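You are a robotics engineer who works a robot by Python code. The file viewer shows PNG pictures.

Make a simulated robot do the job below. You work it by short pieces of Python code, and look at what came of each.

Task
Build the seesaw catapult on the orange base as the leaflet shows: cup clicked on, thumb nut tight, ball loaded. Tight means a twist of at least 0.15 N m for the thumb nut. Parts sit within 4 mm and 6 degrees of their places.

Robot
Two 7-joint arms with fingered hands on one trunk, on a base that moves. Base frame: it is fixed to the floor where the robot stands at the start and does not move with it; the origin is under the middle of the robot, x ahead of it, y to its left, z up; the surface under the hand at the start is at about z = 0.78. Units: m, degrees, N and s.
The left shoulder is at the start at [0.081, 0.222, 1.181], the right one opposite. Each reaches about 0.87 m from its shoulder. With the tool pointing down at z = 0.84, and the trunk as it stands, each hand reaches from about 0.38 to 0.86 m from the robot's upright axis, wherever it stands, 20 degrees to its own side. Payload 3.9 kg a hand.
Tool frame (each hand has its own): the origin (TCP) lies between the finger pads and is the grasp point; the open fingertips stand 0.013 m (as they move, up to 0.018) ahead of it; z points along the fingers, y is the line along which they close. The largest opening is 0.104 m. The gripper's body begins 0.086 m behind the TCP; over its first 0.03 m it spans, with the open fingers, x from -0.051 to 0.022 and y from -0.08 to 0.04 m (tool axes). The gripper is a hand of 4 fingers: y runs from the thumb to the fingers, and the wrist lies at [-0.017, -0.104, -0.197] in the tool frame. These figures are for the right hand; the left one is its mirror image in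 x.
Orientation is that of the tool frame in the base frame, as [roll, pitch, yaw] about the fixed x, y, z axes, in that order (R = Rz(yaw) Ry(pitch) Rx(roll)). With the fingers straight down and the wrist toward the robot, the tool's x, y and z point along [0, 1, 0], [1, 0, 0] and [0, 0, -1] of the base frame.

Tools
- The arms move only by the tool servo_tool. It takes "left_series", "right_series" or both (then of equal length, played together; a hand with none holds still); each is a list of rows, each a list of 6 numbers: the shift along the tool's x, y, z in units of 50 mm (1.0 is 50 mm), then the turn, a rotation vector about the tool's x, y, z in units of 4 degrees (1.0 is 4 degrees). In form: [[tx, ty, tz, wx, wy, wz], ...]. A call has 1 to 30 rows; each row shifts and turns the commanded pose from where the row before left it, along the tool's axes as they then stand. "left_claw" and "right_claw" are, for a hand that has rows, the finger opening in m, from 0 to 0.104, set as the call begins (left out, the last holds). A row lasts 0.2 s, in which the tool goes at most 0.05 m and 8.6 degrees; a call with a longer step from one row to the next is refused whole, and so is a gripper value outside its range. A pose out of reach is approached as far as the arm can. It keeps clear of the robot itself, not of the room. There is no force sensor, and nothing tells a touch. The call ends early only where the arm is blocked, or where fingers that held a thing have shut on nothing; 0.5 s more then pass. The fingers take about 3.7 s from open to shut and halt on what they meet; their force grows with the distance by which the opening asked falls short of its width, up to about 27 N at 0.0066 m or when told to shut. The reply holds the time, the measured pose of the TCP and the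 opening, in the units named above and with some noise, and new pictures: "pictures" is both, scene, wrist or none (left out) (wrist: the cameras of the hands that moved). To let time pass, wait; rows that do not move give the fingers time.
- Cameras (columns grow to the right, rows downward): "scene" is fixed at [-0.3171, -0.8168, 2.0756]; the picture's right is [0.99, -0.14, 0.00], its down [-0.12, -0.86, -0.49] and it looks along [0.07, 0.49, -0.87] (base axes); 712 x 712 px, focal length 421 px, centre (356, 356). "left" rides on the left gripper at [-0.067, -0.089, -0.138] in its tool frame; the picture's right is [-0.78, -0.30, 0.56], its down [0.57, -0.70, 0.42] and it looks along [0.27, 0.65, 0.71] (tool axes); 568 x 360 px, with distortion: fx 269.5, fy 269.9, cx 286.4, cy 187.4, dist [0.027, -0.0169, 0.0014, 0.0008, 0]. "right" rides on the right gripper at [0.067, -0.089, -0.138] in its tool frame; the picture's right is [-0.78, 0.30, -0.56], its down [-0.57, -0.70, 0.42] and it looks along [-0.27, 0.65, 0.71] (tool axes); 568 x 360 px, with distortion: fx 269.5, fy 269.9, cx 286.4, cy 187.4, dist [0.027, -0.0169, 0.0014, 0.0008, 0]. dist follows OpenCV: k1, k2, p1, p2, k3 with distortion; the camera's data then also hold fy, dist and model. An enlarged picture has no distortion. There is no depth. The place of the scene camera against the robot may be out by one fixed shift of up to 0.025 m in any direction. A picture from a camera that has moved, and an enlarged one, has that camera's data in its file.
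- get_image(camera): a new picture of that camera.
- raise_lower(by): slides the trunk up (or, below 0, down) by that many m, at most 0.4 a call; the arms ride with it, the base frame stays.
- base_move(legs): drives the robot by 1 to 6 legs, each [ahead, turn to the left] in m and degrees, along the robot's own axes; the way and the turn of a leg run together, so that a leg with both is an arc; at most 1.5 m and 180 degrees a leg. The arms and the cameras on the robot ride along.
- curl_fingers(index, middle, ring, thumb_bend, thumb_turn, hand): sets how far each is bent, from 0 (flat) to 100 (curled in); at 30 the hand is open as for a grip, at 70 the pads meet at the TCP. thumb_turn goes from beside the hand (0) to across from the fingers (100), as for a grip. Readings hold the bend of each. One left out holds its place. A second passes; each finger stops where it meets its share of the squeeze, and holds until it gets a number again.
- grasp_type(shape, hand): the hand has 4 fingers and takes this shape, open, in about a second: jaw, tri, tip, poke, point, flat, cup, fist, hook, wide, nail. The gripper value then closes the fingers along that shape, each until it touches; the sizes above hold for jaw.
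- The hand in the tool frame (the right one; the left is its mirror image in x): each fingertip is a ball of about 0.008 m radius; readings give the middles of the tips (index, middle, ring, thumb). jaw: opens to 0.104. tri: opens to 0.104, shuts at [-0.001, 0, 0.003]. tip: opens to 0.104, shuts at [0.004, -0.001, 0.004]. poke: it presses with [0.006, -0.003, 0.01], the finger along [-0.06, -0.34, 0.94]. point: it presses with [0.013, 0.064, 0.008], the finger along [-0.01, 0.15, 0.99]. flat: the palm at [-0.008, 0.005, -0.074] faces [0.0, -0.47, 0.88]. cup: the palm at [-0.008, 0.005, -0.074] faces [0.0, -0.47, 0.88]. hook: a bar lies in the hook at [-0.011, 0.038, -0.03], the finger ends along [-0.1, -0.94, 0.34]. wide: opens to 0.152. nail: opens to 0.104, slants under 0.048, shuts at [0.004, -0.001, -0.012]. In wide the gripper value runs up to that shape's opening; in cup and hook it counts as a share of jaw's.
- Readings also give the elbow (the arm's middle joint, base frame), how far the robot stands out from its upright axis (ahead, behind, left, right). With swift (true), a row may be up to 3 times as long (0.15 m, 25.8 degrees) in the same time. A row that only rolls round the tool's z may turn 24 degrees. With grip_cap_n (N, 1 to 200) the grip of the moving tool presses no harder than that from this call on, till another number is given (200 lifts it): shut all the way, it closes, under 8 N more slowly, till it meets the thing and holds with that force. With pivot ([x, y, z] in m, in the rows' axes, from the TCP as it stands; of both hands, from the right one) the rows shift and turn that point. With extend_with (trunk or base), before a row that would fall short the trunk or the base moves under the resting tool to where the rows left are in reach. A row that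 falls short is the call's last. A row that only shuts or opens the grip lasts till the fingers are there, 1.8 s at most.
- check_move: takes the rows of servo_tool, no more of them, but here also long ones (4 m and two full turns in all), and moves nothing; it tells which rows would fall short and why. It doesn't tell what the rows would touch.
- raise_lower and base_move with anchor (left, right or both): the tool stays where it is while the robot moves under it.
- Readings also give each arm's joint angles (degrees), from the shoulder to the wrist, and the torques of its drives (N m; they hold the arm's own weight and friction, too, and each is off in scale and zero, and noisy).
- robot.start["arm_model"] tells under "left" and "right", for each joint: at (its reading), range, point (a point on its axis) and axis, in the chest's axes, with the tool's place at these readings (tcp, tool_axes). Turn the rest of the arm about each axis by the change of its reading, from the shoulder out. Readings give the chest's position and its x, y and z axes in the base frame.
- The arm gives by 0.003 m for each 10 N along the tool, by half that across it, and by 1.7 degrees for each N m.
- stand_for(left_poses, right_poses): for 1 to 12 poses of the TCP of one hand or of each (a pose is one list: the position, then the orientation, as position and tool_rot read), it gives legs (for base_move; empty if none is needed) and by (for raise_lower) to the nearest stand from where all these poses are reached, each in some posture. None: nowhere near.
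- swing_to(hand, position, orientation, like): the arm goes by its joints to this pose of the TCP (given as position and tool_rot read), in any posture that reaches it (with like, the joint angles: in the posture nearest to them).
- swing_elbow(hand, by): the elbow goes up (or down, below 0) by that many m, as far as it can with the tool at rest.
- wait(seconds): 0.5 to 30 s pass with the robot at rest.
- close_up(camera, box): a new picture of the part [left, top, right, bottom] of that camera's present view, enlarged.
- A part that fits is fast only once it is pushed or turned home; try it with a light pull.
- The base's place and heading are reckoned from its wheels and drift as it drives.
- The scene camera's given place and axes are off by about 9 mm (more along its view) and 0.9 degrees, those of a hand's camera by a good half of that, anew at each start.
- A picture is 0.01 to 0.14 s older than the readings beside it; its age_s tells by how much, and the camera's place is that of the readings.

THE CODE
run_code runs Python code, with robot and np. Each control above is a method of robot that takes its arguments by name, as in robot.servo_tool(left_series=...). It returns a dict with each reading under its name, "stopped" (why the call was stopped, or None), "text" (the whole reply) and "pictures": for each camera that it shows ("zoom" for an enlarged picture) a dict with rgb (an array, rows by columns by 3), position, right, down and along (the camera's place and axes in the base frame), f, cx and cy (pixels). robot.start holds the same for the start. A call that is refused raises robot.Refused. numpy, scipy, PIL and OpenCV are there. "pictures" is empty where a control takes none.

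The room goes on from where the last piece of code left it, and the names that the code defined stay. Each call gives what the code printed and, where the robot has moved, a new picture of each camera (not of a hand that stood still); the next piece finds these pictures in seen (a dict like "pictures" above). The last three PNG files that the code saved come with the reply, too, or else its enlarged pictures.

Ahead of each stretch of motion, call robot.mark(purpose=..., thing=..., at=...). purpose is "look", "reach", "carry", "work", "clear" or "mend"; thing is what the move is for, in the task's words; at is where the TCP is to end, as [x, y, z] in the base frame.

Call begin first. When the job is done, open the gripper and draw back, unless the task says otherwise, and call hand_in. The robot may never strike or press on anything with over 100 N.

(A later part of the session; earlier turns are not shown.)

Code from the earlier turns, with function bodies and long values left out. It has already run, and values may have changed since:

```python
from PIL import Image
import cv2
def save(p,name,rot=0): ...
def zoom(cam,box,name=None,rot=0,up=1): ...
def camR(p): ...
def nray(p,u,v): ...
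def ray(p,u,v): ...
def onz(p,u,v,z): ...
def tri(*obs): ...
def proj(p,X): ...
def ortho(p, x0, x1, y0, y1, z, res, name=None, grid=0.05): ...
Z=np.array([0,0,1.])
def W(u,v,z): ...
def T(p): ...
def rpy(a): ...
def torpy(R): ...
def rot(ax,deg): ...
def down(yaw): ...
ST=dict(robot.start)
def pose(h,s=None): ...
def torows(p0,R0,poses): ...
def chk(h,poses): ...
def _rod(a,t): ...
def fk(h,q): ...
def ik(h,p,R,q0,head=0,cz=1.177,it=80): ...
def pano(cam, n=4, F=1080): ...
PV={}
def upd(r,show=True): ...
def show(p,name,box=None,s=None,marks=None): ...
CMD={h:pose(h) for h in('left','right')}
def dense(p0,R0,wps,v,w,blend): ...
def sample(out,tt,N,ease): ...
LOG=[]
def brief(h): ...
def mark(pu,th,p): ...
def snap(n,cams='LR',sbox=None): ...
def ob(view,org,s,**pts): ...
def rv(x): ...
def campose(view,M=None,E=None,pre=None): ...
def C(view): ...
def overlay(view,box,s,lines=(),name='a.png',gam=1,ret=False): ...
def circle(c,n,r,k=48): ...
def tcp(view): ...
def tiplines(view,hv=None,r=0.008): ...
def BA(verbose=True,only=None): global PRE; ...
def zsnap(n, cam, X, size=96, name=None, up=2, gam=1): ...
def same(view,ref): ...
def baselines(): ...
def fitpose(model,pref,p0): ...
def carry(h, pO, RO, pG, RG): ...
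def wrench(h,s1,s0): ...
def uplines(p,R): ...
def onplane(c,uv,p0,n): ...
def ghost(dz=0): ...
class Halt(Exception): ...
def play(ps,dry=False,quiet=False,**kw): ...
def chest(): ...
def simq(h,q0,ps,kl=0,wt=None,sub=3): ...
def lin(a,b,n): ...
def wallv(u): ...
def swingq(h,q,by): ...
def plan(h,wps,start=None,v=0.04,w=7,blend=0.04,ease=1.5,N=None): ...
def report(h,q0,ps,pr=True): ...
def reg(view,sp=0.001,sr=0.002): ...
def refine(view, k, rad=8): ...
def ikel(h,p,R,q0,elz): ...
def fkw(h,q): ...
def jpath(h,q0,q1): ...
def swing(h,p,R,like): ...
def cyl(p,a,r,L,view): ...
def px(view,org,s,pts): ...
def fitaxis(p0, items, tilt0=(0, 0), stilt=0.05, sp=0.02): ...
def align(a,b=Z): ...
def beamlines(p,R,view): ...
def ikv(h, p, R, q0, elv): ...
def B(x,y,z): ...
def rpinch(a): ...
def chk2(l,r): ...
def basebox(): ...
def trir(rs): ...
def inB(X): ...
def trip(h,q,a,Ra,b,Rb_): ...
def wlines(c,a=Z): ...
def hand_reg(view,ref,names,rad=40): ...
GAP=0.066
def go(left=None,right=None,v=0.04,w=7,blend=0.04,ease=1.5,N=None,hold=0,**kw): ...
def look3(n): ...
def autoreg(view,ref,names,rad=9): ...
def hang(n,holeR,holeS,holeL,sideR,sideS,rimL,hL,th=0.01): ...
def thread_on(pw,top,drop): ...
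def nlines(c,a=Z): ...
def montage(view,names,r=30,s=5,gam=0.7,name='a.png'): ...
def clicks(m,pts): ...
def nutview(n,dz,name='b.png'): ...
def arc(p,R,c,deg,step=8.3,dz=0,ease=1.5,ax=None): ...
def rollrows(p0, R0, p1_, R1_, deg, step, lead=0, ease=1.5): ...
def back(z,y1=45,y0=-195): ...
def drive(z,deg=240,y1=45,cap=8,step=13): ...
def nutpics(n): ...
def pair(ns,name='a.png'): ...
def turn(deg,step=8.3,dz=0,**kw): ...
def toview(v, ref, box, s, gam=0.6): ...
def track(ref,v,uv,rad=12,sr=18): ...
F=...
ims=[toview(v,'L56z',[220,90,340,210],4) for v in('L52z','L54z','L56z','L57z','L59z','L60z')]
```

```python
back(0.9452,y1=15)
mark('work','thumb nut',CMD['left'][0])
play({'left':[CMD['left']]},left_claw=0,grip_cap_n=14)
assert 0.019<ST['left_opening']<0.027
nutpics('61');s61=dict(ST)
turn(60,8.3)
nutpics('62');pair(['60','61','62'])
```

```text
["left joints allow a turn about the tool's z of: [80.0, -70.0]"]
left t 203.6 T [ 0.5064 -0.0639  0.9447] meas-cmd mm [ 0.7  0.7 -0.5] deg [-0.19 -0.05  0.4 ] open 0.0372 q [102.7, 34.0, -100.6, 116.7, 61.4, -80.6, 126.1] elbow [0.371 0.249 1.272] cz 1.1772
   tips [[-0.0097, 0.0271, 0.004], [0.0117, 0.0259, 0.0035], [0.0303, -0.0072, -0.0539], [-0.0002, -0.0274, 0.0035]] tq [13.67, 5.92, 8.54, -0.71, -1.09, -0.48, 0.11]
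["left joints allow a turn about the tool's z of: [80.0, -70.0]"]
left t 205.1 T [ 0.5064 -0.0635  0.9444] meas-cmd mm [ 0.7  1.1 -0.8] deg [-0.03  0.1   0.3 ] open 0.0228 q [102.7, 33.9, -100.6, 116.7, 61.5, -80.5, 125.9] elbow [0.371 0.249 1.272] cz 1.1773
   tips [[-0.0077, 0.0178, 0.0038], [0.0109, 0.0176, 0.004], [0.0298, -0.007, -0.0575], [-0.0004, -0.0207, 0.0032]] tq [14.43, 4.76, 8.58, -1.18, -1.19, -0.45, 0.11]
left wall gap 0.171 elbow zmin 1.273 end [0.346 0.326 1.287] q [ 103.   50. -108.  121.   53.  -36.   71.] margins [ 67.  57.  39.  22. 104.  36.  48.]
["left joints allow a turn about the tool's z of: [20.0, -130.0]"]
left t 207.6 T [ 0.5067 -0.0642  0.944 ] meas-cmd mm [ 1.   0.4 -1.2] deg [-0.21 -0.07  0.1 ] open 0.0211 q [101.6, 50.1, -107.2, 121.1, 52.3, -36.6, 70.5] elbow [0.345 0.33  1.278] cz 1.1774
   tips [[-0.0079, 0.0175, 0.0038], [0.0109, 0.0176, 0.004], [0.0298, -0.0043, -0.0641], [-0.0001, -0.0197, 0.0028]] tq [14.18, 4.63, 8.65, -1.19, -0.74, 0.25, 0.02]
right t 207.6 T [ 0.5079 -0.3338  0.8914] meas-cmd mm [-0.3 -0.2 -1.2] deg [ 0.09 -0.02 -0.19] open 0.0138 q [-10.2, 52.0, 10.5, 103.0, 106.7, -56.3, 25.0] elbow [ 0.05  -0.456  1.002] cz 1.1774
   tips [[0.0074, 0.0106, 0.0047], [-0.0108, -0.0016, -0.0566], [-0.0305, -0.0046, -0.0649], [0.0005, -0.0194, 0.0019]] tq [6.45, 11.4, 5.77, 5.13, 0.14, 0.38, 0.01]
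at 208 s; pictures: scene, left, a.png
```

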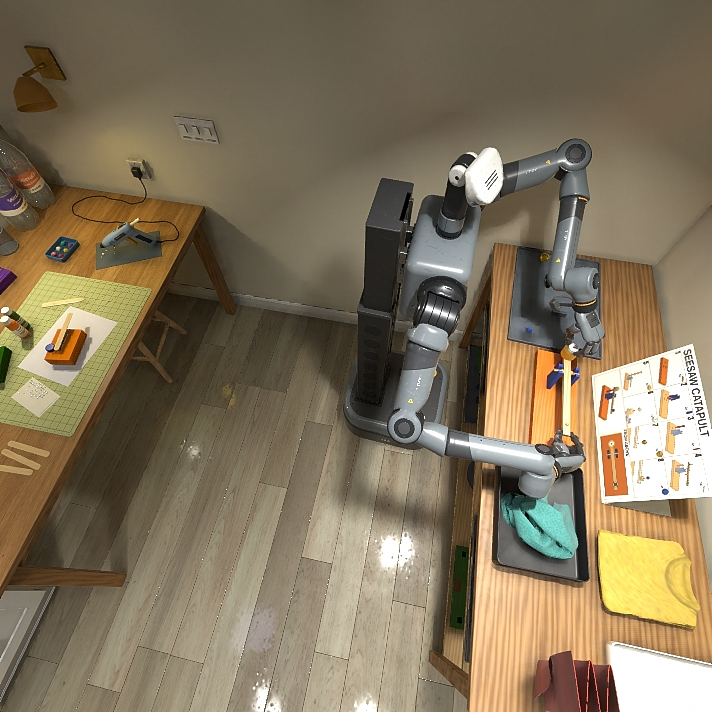

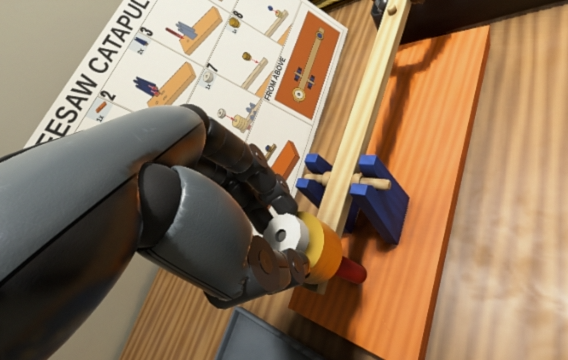

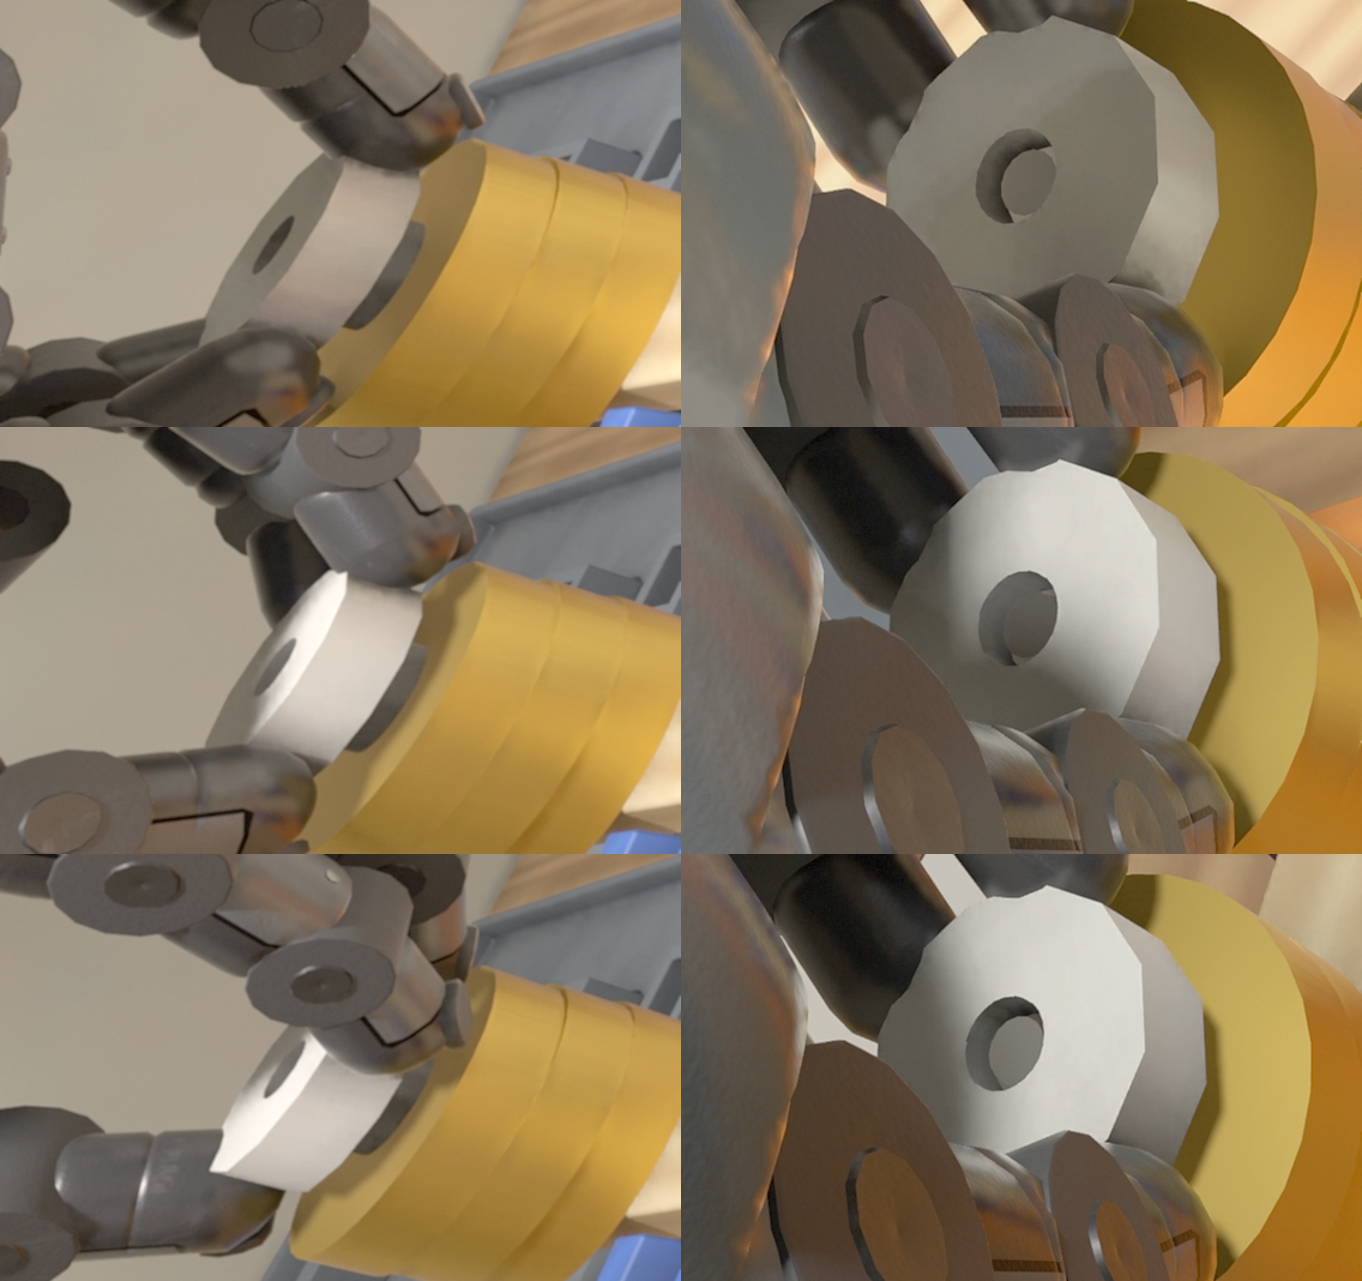

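```python
from scipy.optimize import minimize
from scipy.ndimage import map_coordinates,gaussian_filter
def nutang(v,pr=True):
    c=C(v);p,R=tcp(v);g=np.log(c['rgb'].astype(float)+12)
    def pts(x):
        k=np.arange(13);a=np.radians(x[3]+30*k);P=np.c_[np.cos(a),np.sin(a),0*a]*0.015+np.array(x[:3])/1000
        s=np.linspace(0.08,0.92,8)[:,None,None];E=(P[:-1]*(1-s)+P[1:]*s).reshape(-1,3)
        a=np.linspace(0,2*np.pi,24,endpoint=False);H=np.c_[np.cos(a),np.sin(a),0*a]*0.0043+np.array(x[:3])/1000
        Bm=E[((E-np.array(x[:3])/1000)@np.array([-0.95,-0.3,0])>0.009)]+[0,0,0.0105]
        return proj(c,np.r_[E,H]@R.T+p)-0.5
    best=None
    for sg in(3,1.0):
        G=np.sqrt(sum(gaussian_filter(g[...,i],sg,order=o)**2 for i in range(3) for o in((0,1),(1,0))))**0.5
        f=lambda x:-map_coordinates(G,pts(x).T[::-1],order=1).mean()
        starts=[best.x] if best is not None else [[x0,y0,0.5,a0] for a0 in(0,8,15,23) for x0 in(-0.5,1) for y0 in(-0.5,1)]
        best=min((minimize(f,s,method='Nelder-Mead',options=dict(initial_simplex=np.vstack([s,np.array(s)+np.diag([.3,.3,.5,2])]),xatol=0.01,fatol=1e-6)) for s in starts),key=lambda r:r.fun)
    if pr: print(v,best.x.round(2),'angle mod 30: %.1f'%(best.x[3]%30),round(-best.fun,3))
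    return best.x
for n in('52','53','54','55','56','57','58','59','60','61','62'): nutang('L'+n+'z')
```

```text
L52z [-0.14 -1.75 -1.89  3.79] angle mod 30: 3.8 0.445
L53z [ 0.52  0.6  -1.47  5.17] angle mod 30: 5.2 0.407
L54z [-1.16  0.29 -1.6   5.52] angle mod 30: 5.5 0.449
L55z [-2.69  1.4  -1.31  4.96] angle mod 30: 5.0 0.425
L56z [ 0.64  0.61 -2.02 35.22] angle mod 30: 5.2 0.447
L57z [ 0.5   1.43 -1.3   7.61] angle mod 30: 7.6 0.395
L58z [-0.44  1.18 -1.    6.1 ] angle mod 30: 6.1 0.503
L59z [ 0.49  1.06 -1.21  6.78] angle mod 30: 6.8 0.356
L60z [-1.25  1.64  0.38 36.95] angle mod 30: 7.0 0.405
L61z [-0.42 -1.65 -0.38  6.31] angle mod 30: 6.3 0.429
L62z [ 0.15 -0.29 -0.93  4.45] angle mod 30: 4.5 0.466
at 208 s; pictures: none, as the robot has not moved
```

```python
turn(70,10)
nutpics('63');pair(['61','62','63']);nutang('L63z')
```

```text
left wall gap 0.169 elbow zmin 1.225 end [0.367 0.301 1.225] q [ 90.  41. -83.  92. 127. -57. -58.] margins [ 60.  64.  33.  24.  37.  58. 105.]
["left joints allow a turn about the tool's z of: [130.0, -40.0]"]
left t 209.6 T [ 0.5072 -0.0644  0.9446] meas-cmd mm [ 1.5  0.2 -0.6] deg [-0.36  0.17  0.5 ] open 0.0212 q [88.8, 41.5, -82.5, 93.0, 126.6, -57.2, -57.4] elbow [0.363 0.305 1.222] cz 1.1774
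   tips [[-0.0079, 0.0175, 0.0038], [0.0107, 0.0173, 0.0027], [0.0298, -0.0043, -0.0641], [-0.0022, -0.0212, 0.0031]] tq [17.15, 4.33, 10.82, -0.53, -0.07, 0.41, -0.03]
right t 209.6 T [ 0.5086 -0.334   0.8915] meas-cmd mm [ 0.4 -0.5 -1.1] deg [ 0.09 -0.02 -0.19] open 0.0138 q [-10.2, 52.0, 10.5, 103.0, 106.7, -56.3, 25.0] elbow [ 0.05  -0.456  1.002] cz 1.1774
   tips [[0.0074, 0.0106, 0.0047], [-0.0108, -0.0016, -0.0566], [-0.0305, -0.0046, -0.0649], [0.0005, -0.0194, 0.0019]] tq [7.18, 11.11, 5.89, 4.85, 0.59, 0.27, 0.03]
L63z [-1.31 -0.49  0.18 -2.15] angle mod 30: 27.9 0.333
at 210 s; pictures: scene, left, a.png
```

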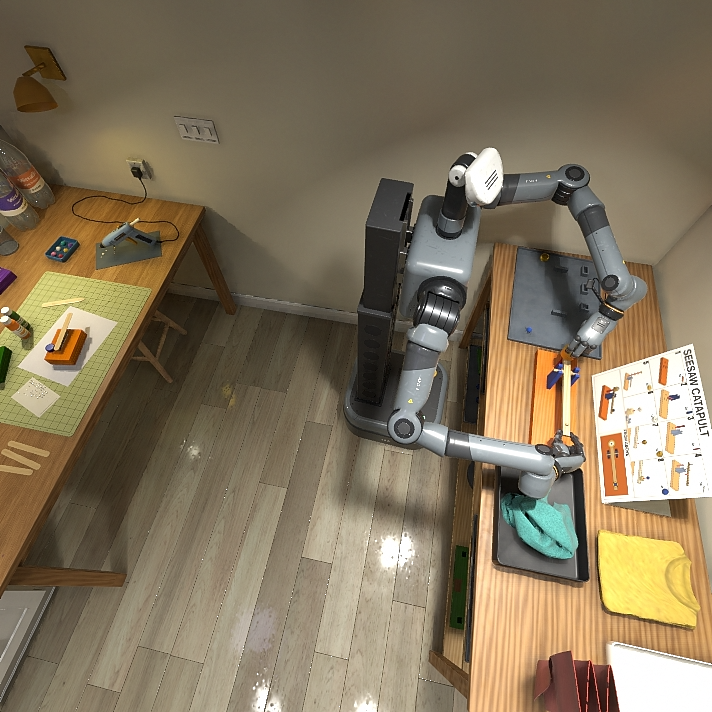

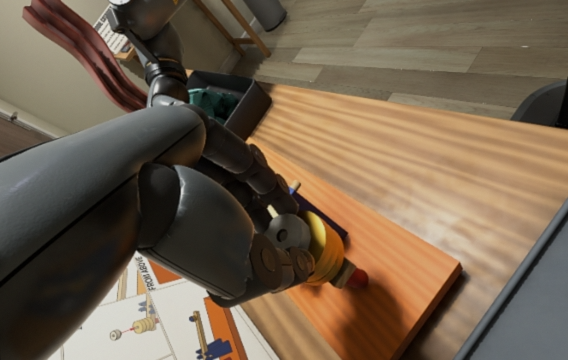

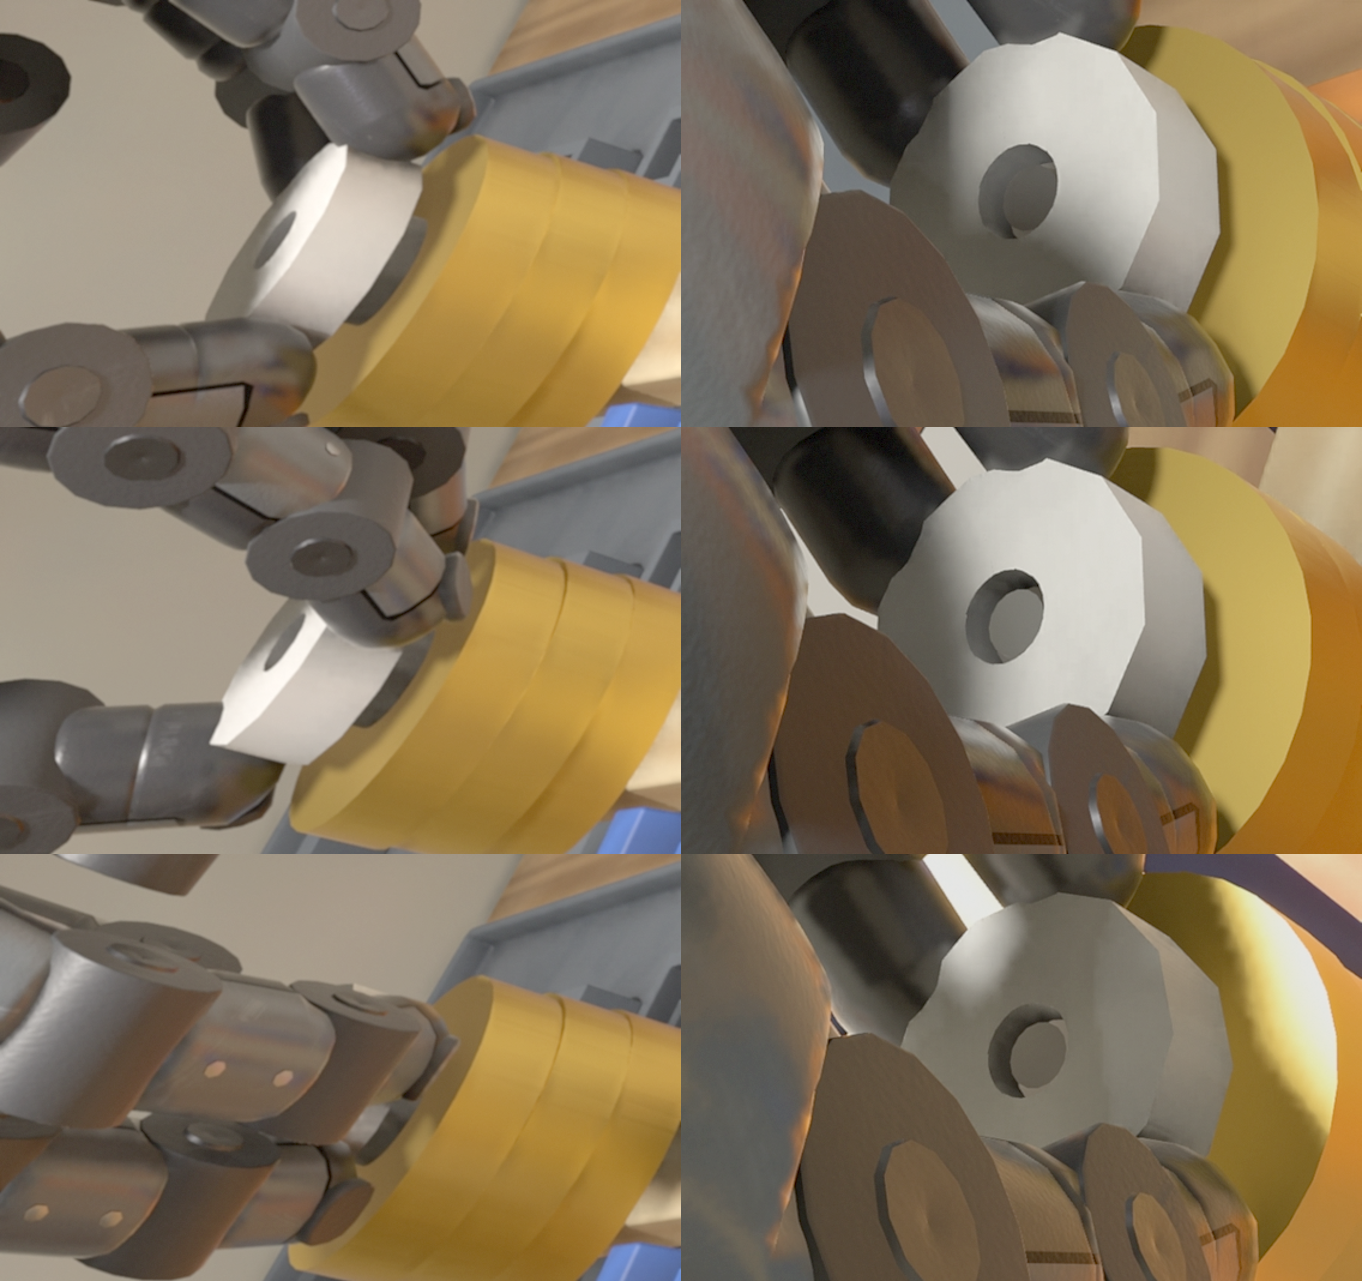

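```python
for i in range(3):
    r=robot.get_image(camera='left');print([k for k in r if k!='pictures'],r.get('left_joint torques'),r.get('time'))
for l in LOG[-22:]:
    s=l[1];p,R=pose('left',s);yaw=(np.degrees(np.arctan2(*T(R[:,1])[1::-1]))+200)%360-200
    pp,RRx,pts,axs=fk('left',s['left_joint angles'])
    print(s['time'],round(yaw),s['left_opening'],s['left_joint torques'][4:],s['left_fingertips'][3],'ax7',axs[6].round(2),'ax6',axs[5].round(2),'ax5',axs[4].round(2))
```

```text
['stopped', 'text', 'taken'] None None
['stopped', 'text', 'taken'] None None
['stopped', 'text', 'taken'] None None
141.8 -185 0.023 [0.23, 0.62, -0.1] [-0.0012, -0.0212, 0.0026] ax7 [ 0.6  -0.03  0.8 ] ax6 [-0.75 -0.39  0.54] ax5 [-0.46  0.89  0.01]
146.0 45 0.0373 [-1.07, -0.69, 0.1] [0.0005, -0.0276, 0.0034] ax7 [-0.43 -0.43  0.8 ] ax6 [-0.9   0.24 -0.36] ax5 [0.14 0.95 0.29]
147.5 45 0.0237 [-1.3, -0.58, 0.08] [-0.0004, -0.0206, 0.0019] ax7 [-0.43 -0.42  0.8 ] ax6 [-0.9   0.24 -0.36] ax5 [0.14 0.95 0.29]
151.7 -195 0.023 [0.08, -0.02, -0.02] [-0.0001, -0.0203, 0.0033] ax7 [ 0.59 -0.14  0.8 ] ax6 [-0.76 -0.44  0.48] ax5 [-0.46  0.89  0.09]
156.6 45 0.0374 [-1.21, -0.65, 0.1] [0.0003, -0.0281, 0.0036] ax7 [-0.43 -0.43  0.8 ] ax6 [-0.9   0.23 -0.36] ax5 [0.14 0.95 0.27]
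158.1 45 0.0223 [-1.14, -0.41, 0.06] [0.0002, -0.0212, 0.0023] ax7 [-0.43 -0.43  0.8 ] ax6 [-0.9   0.23 -0.36] ax5 [0.14 0.95 0.27]
162.9 -195 0.0213 [0.1, 0.03, -0.17] [0.0002, -0.0212, 0.0023] ax7 [ 0.59 -0.15  0.8 ] ax6 [-0.76 -0.43  0.48] ax5 [-0.45  0.89  0.09]
167.8 45 0.0354 [-1.16, -0.51, 0.12] [-0.0004, -0.0268, 0.0031] ax7 [-0.42 -0.43  0.8 ] ax6 [-0.91  0.23 -0.35] ax5 [0.13 0.95 0.28]
169.1 45 0.0223 [-1.33, -0.54, 0.16] [0.0, -0.0214, 0.0038] ax7 [-0.42 -0.43  0.8 ] ax6 [-0.91  0.23 -0.35] ax5 [0.13 0.95 0.28]
173.8 -195 0.0227 [0.24, 0.13, -0.04] [0.0, -0.0214, 0.0038] ax7 [ 0.59 -0.14  0.8 ] ax6 [-0.76 -0.44  0.48] ax5 [-0.46  0.88  0.09]
178.7 45 0.0376 [-1.1, -0.52, 0.05] [-0.0001, -0.0272, 0.0034] ax7 [-0.42 -0.43  0.8 ] ax6 [-0.91  0.23 -0.36] ax5 [0.13 0.95 0.27]
180.2 45 0.0224 [-1.04, -0.43, 0.04] [0.0, -0.0211, 0.0026] ax7 [-0.42 -0.43  0.8 ] ax6 [-0.91  0.23 -0.35] ax5 [0.13 0.95 0.27]
185.1 -195 0.0226 [-0.04, -0.22, 0.03] [0.0003, -0.0208, 0.0022] ax7 [ 0.59 -0.15  0.8 ] ax6 [-0.76 -0.43  0.48] ax5 [-0.45  0.89  0.06]
189.9 45 0.0386 [-1.08, -0.48, 0.04] [0.0003, -0.027, 0.0034] ax7 [-0.42 -0.43  0.8 ] ax6 [-0.9   0.27 -0.33] ax5 [0.12 0.9  0.42]
191.6 45 0.0229 [-1.09, -0.68, 0.08] [-0.0002, -0.0193, 0.0031] ax7 [-0.42 -0.43  0.8 ] ax6 [-0.9   0.27 -0.33] ax5 [0.12 0.9  0.42]
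194.4 -45 0.0228 [-0.84, 0.58, 0.11] [0.0001, -0.0194, 0.0012] ax7 [-0.43  0.42  0.8 ] ax6 [-0.76  0.31 -0.57] ax5 [-0.06  0.84  0.54]
196.7 -120 0.0222 [0.33, 0.86, 0.06] [0.0, -0.02, 0.0029] ax7 [0.3  0.53 0.79] ax6 [-0.75 -0.39  0.54] ax5 [-0.38  0.91  0.13]
199.2 -195 0.0222 [0.25, 0.35, -0.08] [0.0, -0.02, 0.0029] ax7 [ 0.58 -0.15  0.8 ] ax6 [-0.77 -0.43  0.48] ax5 [-0.45  0.89  0.08]
203.6 15 0.0372 [-1.09, -0.48, 0.11] [-0.0002, -0.0274, 0.0035] ax7 [-0.58 -0.16  0.8 ] ax6 [-0.78  0.39 -0.49] ax5 [0.14 0.87 0.48]
205.1 15 0.0228 [-1.19, -0.45, 0.11] [-0.0004, -0.0207, 0.0032] ax7 [-0.58 -0.16  0.8 ] ax6 [-0.78  0.39 -0.49] ax5 [0.14 0.87 0.48]
207.6 -45 0.0211 [-0.74, 0.25, 0.02] [-0.0001, -0.0197, 0.0028] ax7 [-0.43  0.42  0.8 ] ax6 [-0.77  0.29 -0.57] ax5 [-0.06  0.85  0.52]
209.6 -114 0.0212 [-0.07, 0.41, -0.03] [-0.0022, -0.0212, 0.0031] ax7 [0.25 0.55 0.8 ] ax6 [-0.77 -0.39  0.51] ax5 [-0.36  0.92  0.16]
at 210 s; pictures: none, as the robot has not moved
```

```python
turn(25,5,grip_cap_n=20,left_claw=0)
nutpics('64');pair(['62','63','64']);nutang('L64z')
```

```text
left wall gap 0.198 elbow zmin 1.204 end [0.378 0.258 1.204] q [ 88.  31. -78.  78. 130. -78. -81.] margins [81. 54. 65. 52. 34. 37. 91.]
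["left joints allow a turn about the tool's z of: [110.0, -60.0]"]
left t 211.4 T [ 0.5069 -0.0649  0.9445] meas-cmd mm [ 1.2 -0.3 -0.7] deg [-0.13  0.15  0.5 ] open 0.0207 q [87.7, 31.7, -77.7, 78.8, 129.9, -77.6, -80.9] elbow [0.378 0.258 1.202] cz 1.1768
   tips [[-0.0085, 0.0191, 0.0036], [0.0115, 0.0158, 0.0029], [0.0298, -0.0043, -0.0641], [0.0004, -0.02, 0.0023]] tq [17.43, 4.03, 10.04, 0.43, 0.26, -0.08, -0.01]
right t 211.4 T [ 0.5088 -0.3338  0.8916] meas-cmd mm [ 0.6 -0.3 -1. ] deg [ 0.2  -0.04 -0.2 ] open 0.0138 q [-10.3, 52.2, 10.7, 103.2, 106.7, -56.4, 25.3] elbow [ 0.055 -0.453  1.   ] cz 1.1768
   tips [[0.0074, 0.0106, 0.0047], [-0.0108, -0.0016, -0.0566], [-0.0305, -0.0046, -0.0649], [0.0005, -0.0194, 0.0019]] tq [6.6, 10.5, 5.95, 4.56, 0.33, 0.35, -0.01]
L64z [-1.94 -0.74  0.21 16.59] angle mod 30: 16.6 0.392
at 211 s; pictures: scene, left, a.png
```

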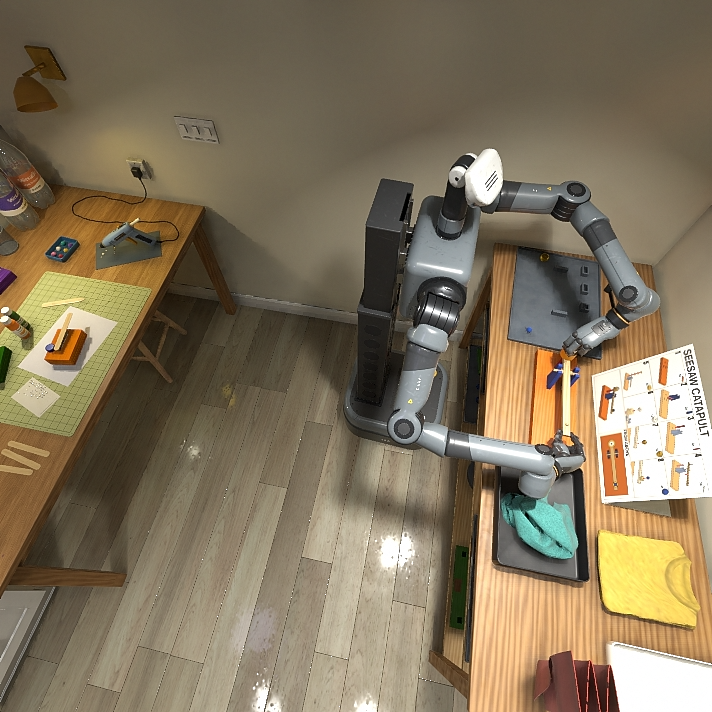

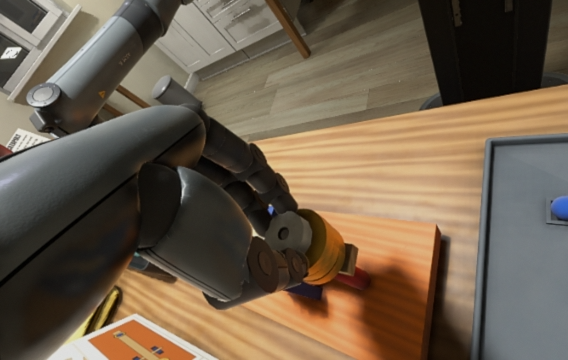

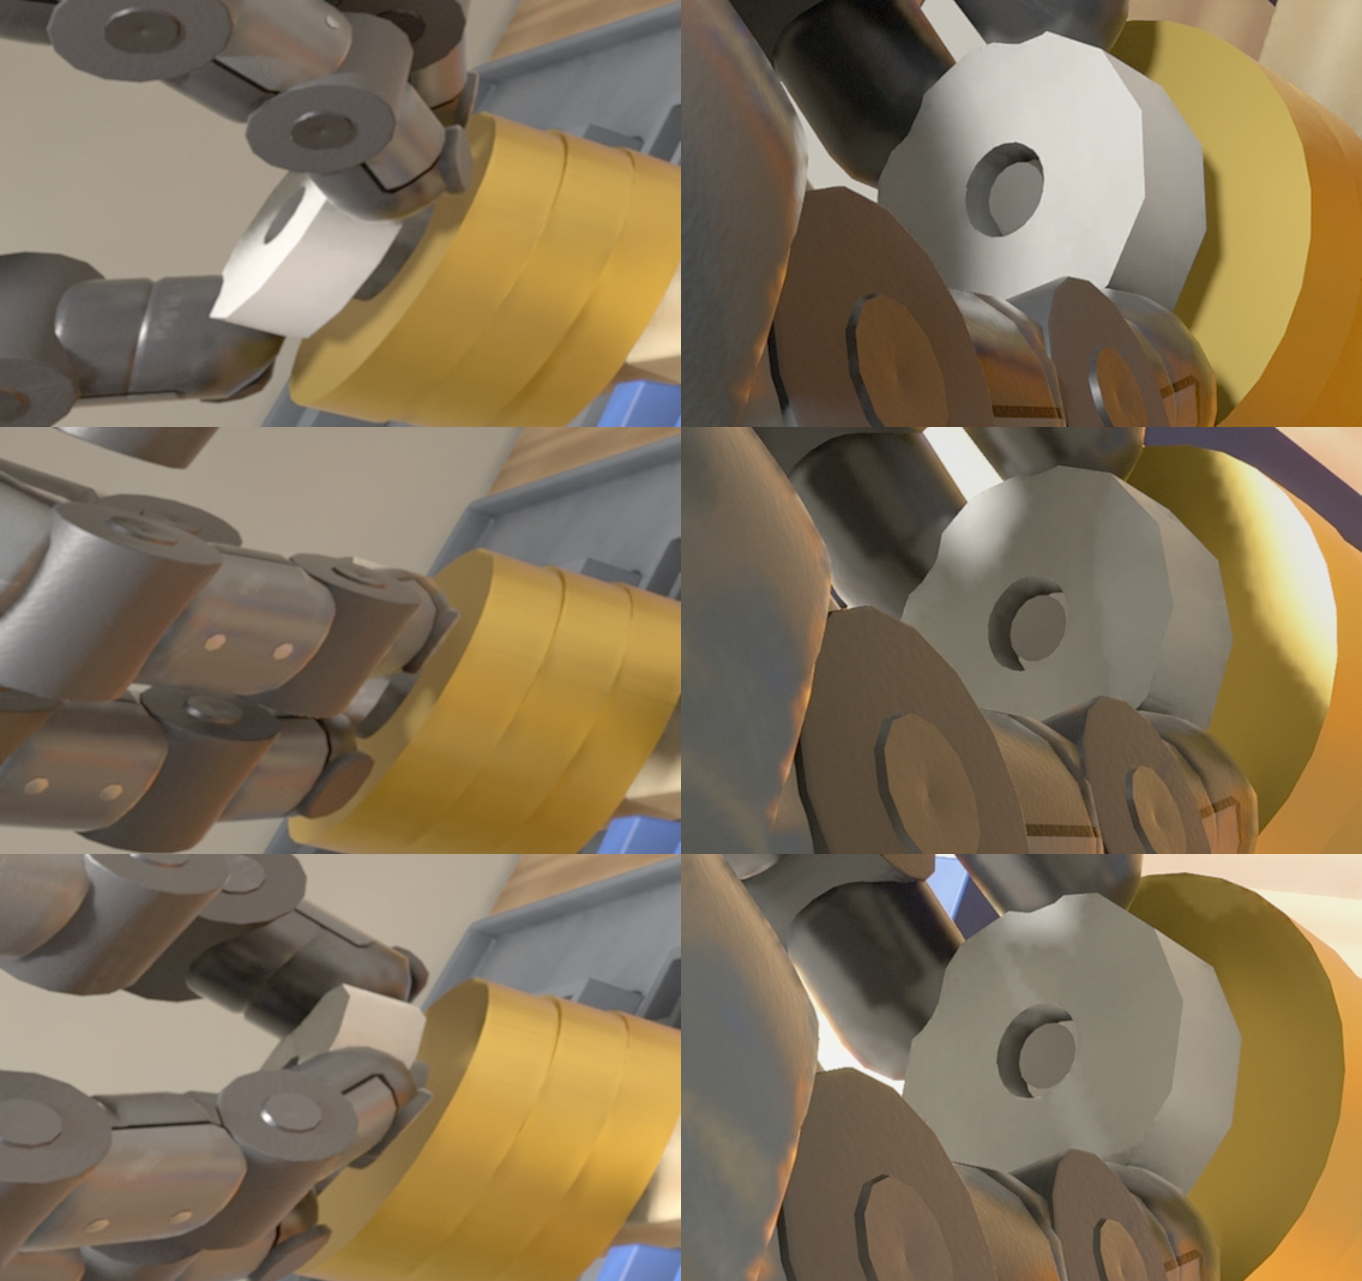

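```python
ims=[toview(v,'L62z',[40,0,568,356],1.3) for v in('L61z','L62z','L63z','L64z')]
Image.fromarray(np.vstack([np.hstack(ims[:2]),np.hstack(ims[2:])])).save('a.png')
zsnap('R64','right',B(0,0.0,0),260);same('R64','R42');autoreg('R64','R29',['lfi','lfo','Nnrs','Nfrs'])
overlay('R64',[0,0,568,356],2.4,[],'b.png',0.7)
F={'wcorner':(482/1.2,145/1.2),'w3':(626/1.2,178/1.2),'wbot':(660/1.2,318/1.2),'upr':(625/1.2,405/1.2),'tray':(478/1.2,85/1.2)}
for v in('R60z','R61z','R62z','R63z','R64z'):
    print(v,{k:track('R56z',v,uv,12) for k,uv in F.items()})
```

```text
reg R64 [ 0.  -0.1  0.   1.  -1.2  1. ] res [-0.3 -0.1 -0.   0.1  0.2 -0.1]
R60z {'wcorner': (array([-2.6,  4. ]), 1.0), 'w3': (array([-2.6,  4.2]), 1.0), 'wbot': (array([-2.8,  4.2]), 1.0), 'upr': (array([-3.8,  5.2]), 1.0), 'tray': (array([-5.8,  2. ]), 0.98)}
R61z {'wcorner': (array([-7.4, -1.8]), 0.8), 'w3': (array([-0.4,  1.6]), 0.97), 'wbot': (array([-1.6,  0. ]), 1.0), 'upr': (array([-2.4,  2.2]), 1.0), 'tray': (array([-5.8,  1.6]), 0.86)}
R62z {'wcorner': (array([ 5.4, -7.4]), 0.98), 'w3': (array([ 4. , -5.6]), 0.99), 'wbot': (array([ 2. , -5.8]), 1.0), 'upr': (array([ 4., -5.]), 0.99), 'tray': (array([-2.4, -2.4]), 0.74)}
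R63z {'wcorner': (array([ 3. , -4.6]), 0.99), 'w3': (array([ 1.8, -4. ]), 0.99), 'wbot': (array([-15.2,  18. ]), 0.4), 'upr': (array([ 0.2, -4. ]), 1.0), 'tray': (array([18., -2.]), 0.55)}
R64z {'wcorner': (array([-0.4,  2. ]), 0.91), 'w3': (array([-0.6,  2.8]), 0.97), 'wbot': (array([ 4., -8.]), 0.97), 'upr': (array([-1.,  3.]), 1.0), 'tray': (array([18. , -1.4]), 0.55)}
at 211 s; pictures: a.png, b.png
```

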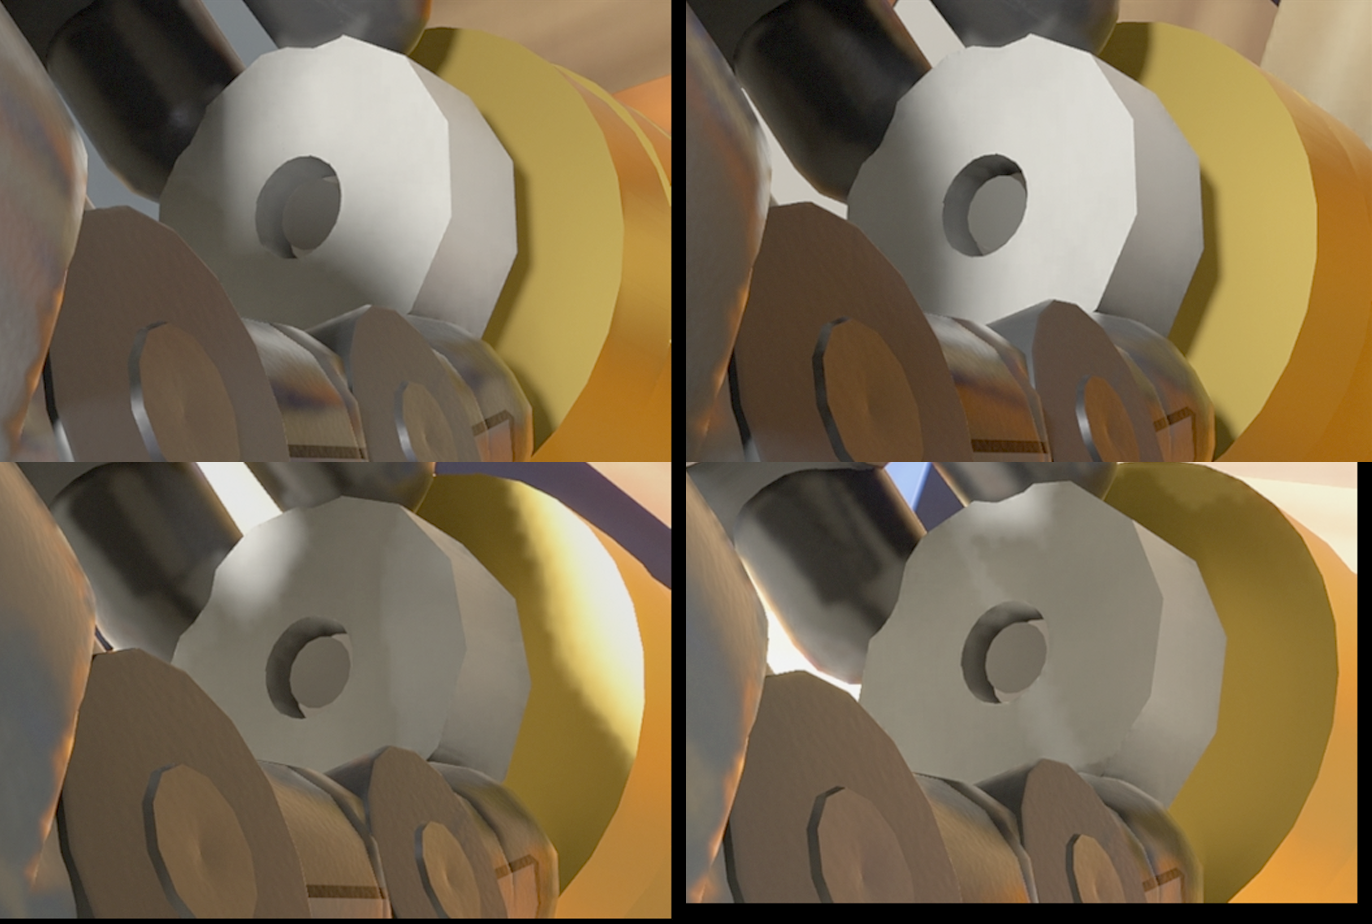

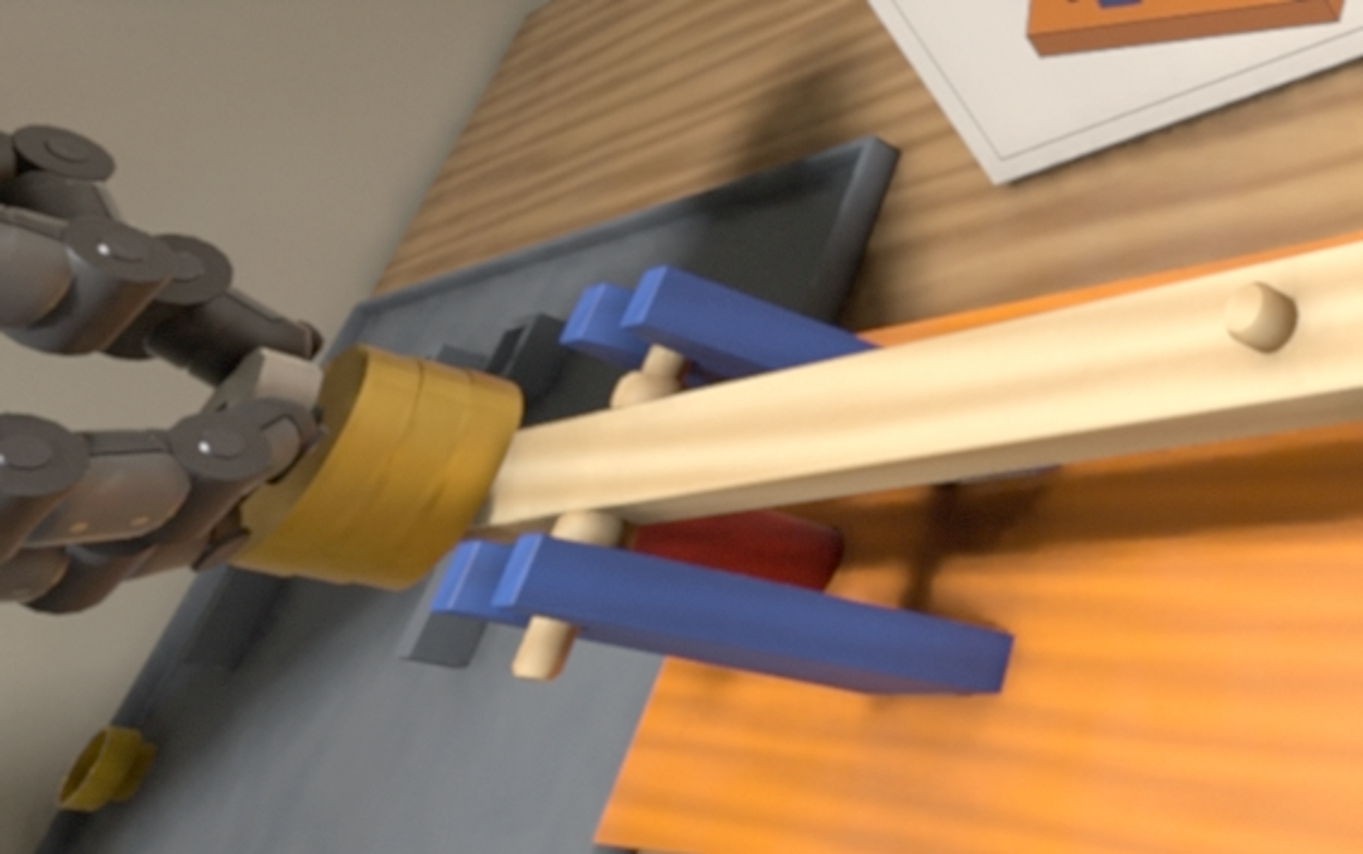

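```python
turn(28,5,grip_cap_n=200,left_claw=0)
nutpics('65');pair(['63','64','65']);nutang('L65z')
```

```text
left wall gap 0.243 elbow zmin 1.196 end [0.381 0.201 1.196] q [  89.   20.  -77.   65.  127.  -97. -105.] margins [81. 43. 69. 63. 34. 18. 67.]
["left joints allow a turn about the tool's z of: [80.0, -90.0]"]
left t 213.4 T [ 0.5059 -0.0652  0.9446] meas-cmd mm [ 0.2 -0.6 -0.6] deg [0.1  0.02 0.8 ] open 0.02 q [88.7, 20.1, -75.8, 65.0, 126.6, -96.9, -104.1] elbow [0.38  0.202 1.193] cz 1.1773
   tips [[-0.0102, 0.0189, 0.0038], [0.0108, 0.0149, 0.002], [0.0298, -0.0043, -0.0641], [-0.0033, -0.0188, 0.0016]] tq [17.71, 5.11, 8.03, 0.69, 0.04, -1.18, -0.08]
right t 213.4 T [ 0.5087 -0.3337  0.8923] meas-cmd mm [ 0.5 -0.2 -0.3] deg [ 0.09 -0.02 -0.19] open 0.0134 q [-10.2, 52.0, 10.4, 103.0, 106.6, -56.3, 25.0] elbow [ 0.051 -0.456  1.002] cz 1.1773
   tips [[0.0074, 0.0106, 0.0047], [-0.0108, -0.0016, -0.0566], [-0.0305, -0.0046, -0.0649], [0.0, -0.0195, 0.0031]] tq [6.83, 11.55, 6.22, 4.08, -0.05, 0.39, -0.1]
L65z [-1.44  0.61 -0.33  6.29] angle mod 30: 6.3 0.362
at 213 s; pictures: scene, left, a.png
```

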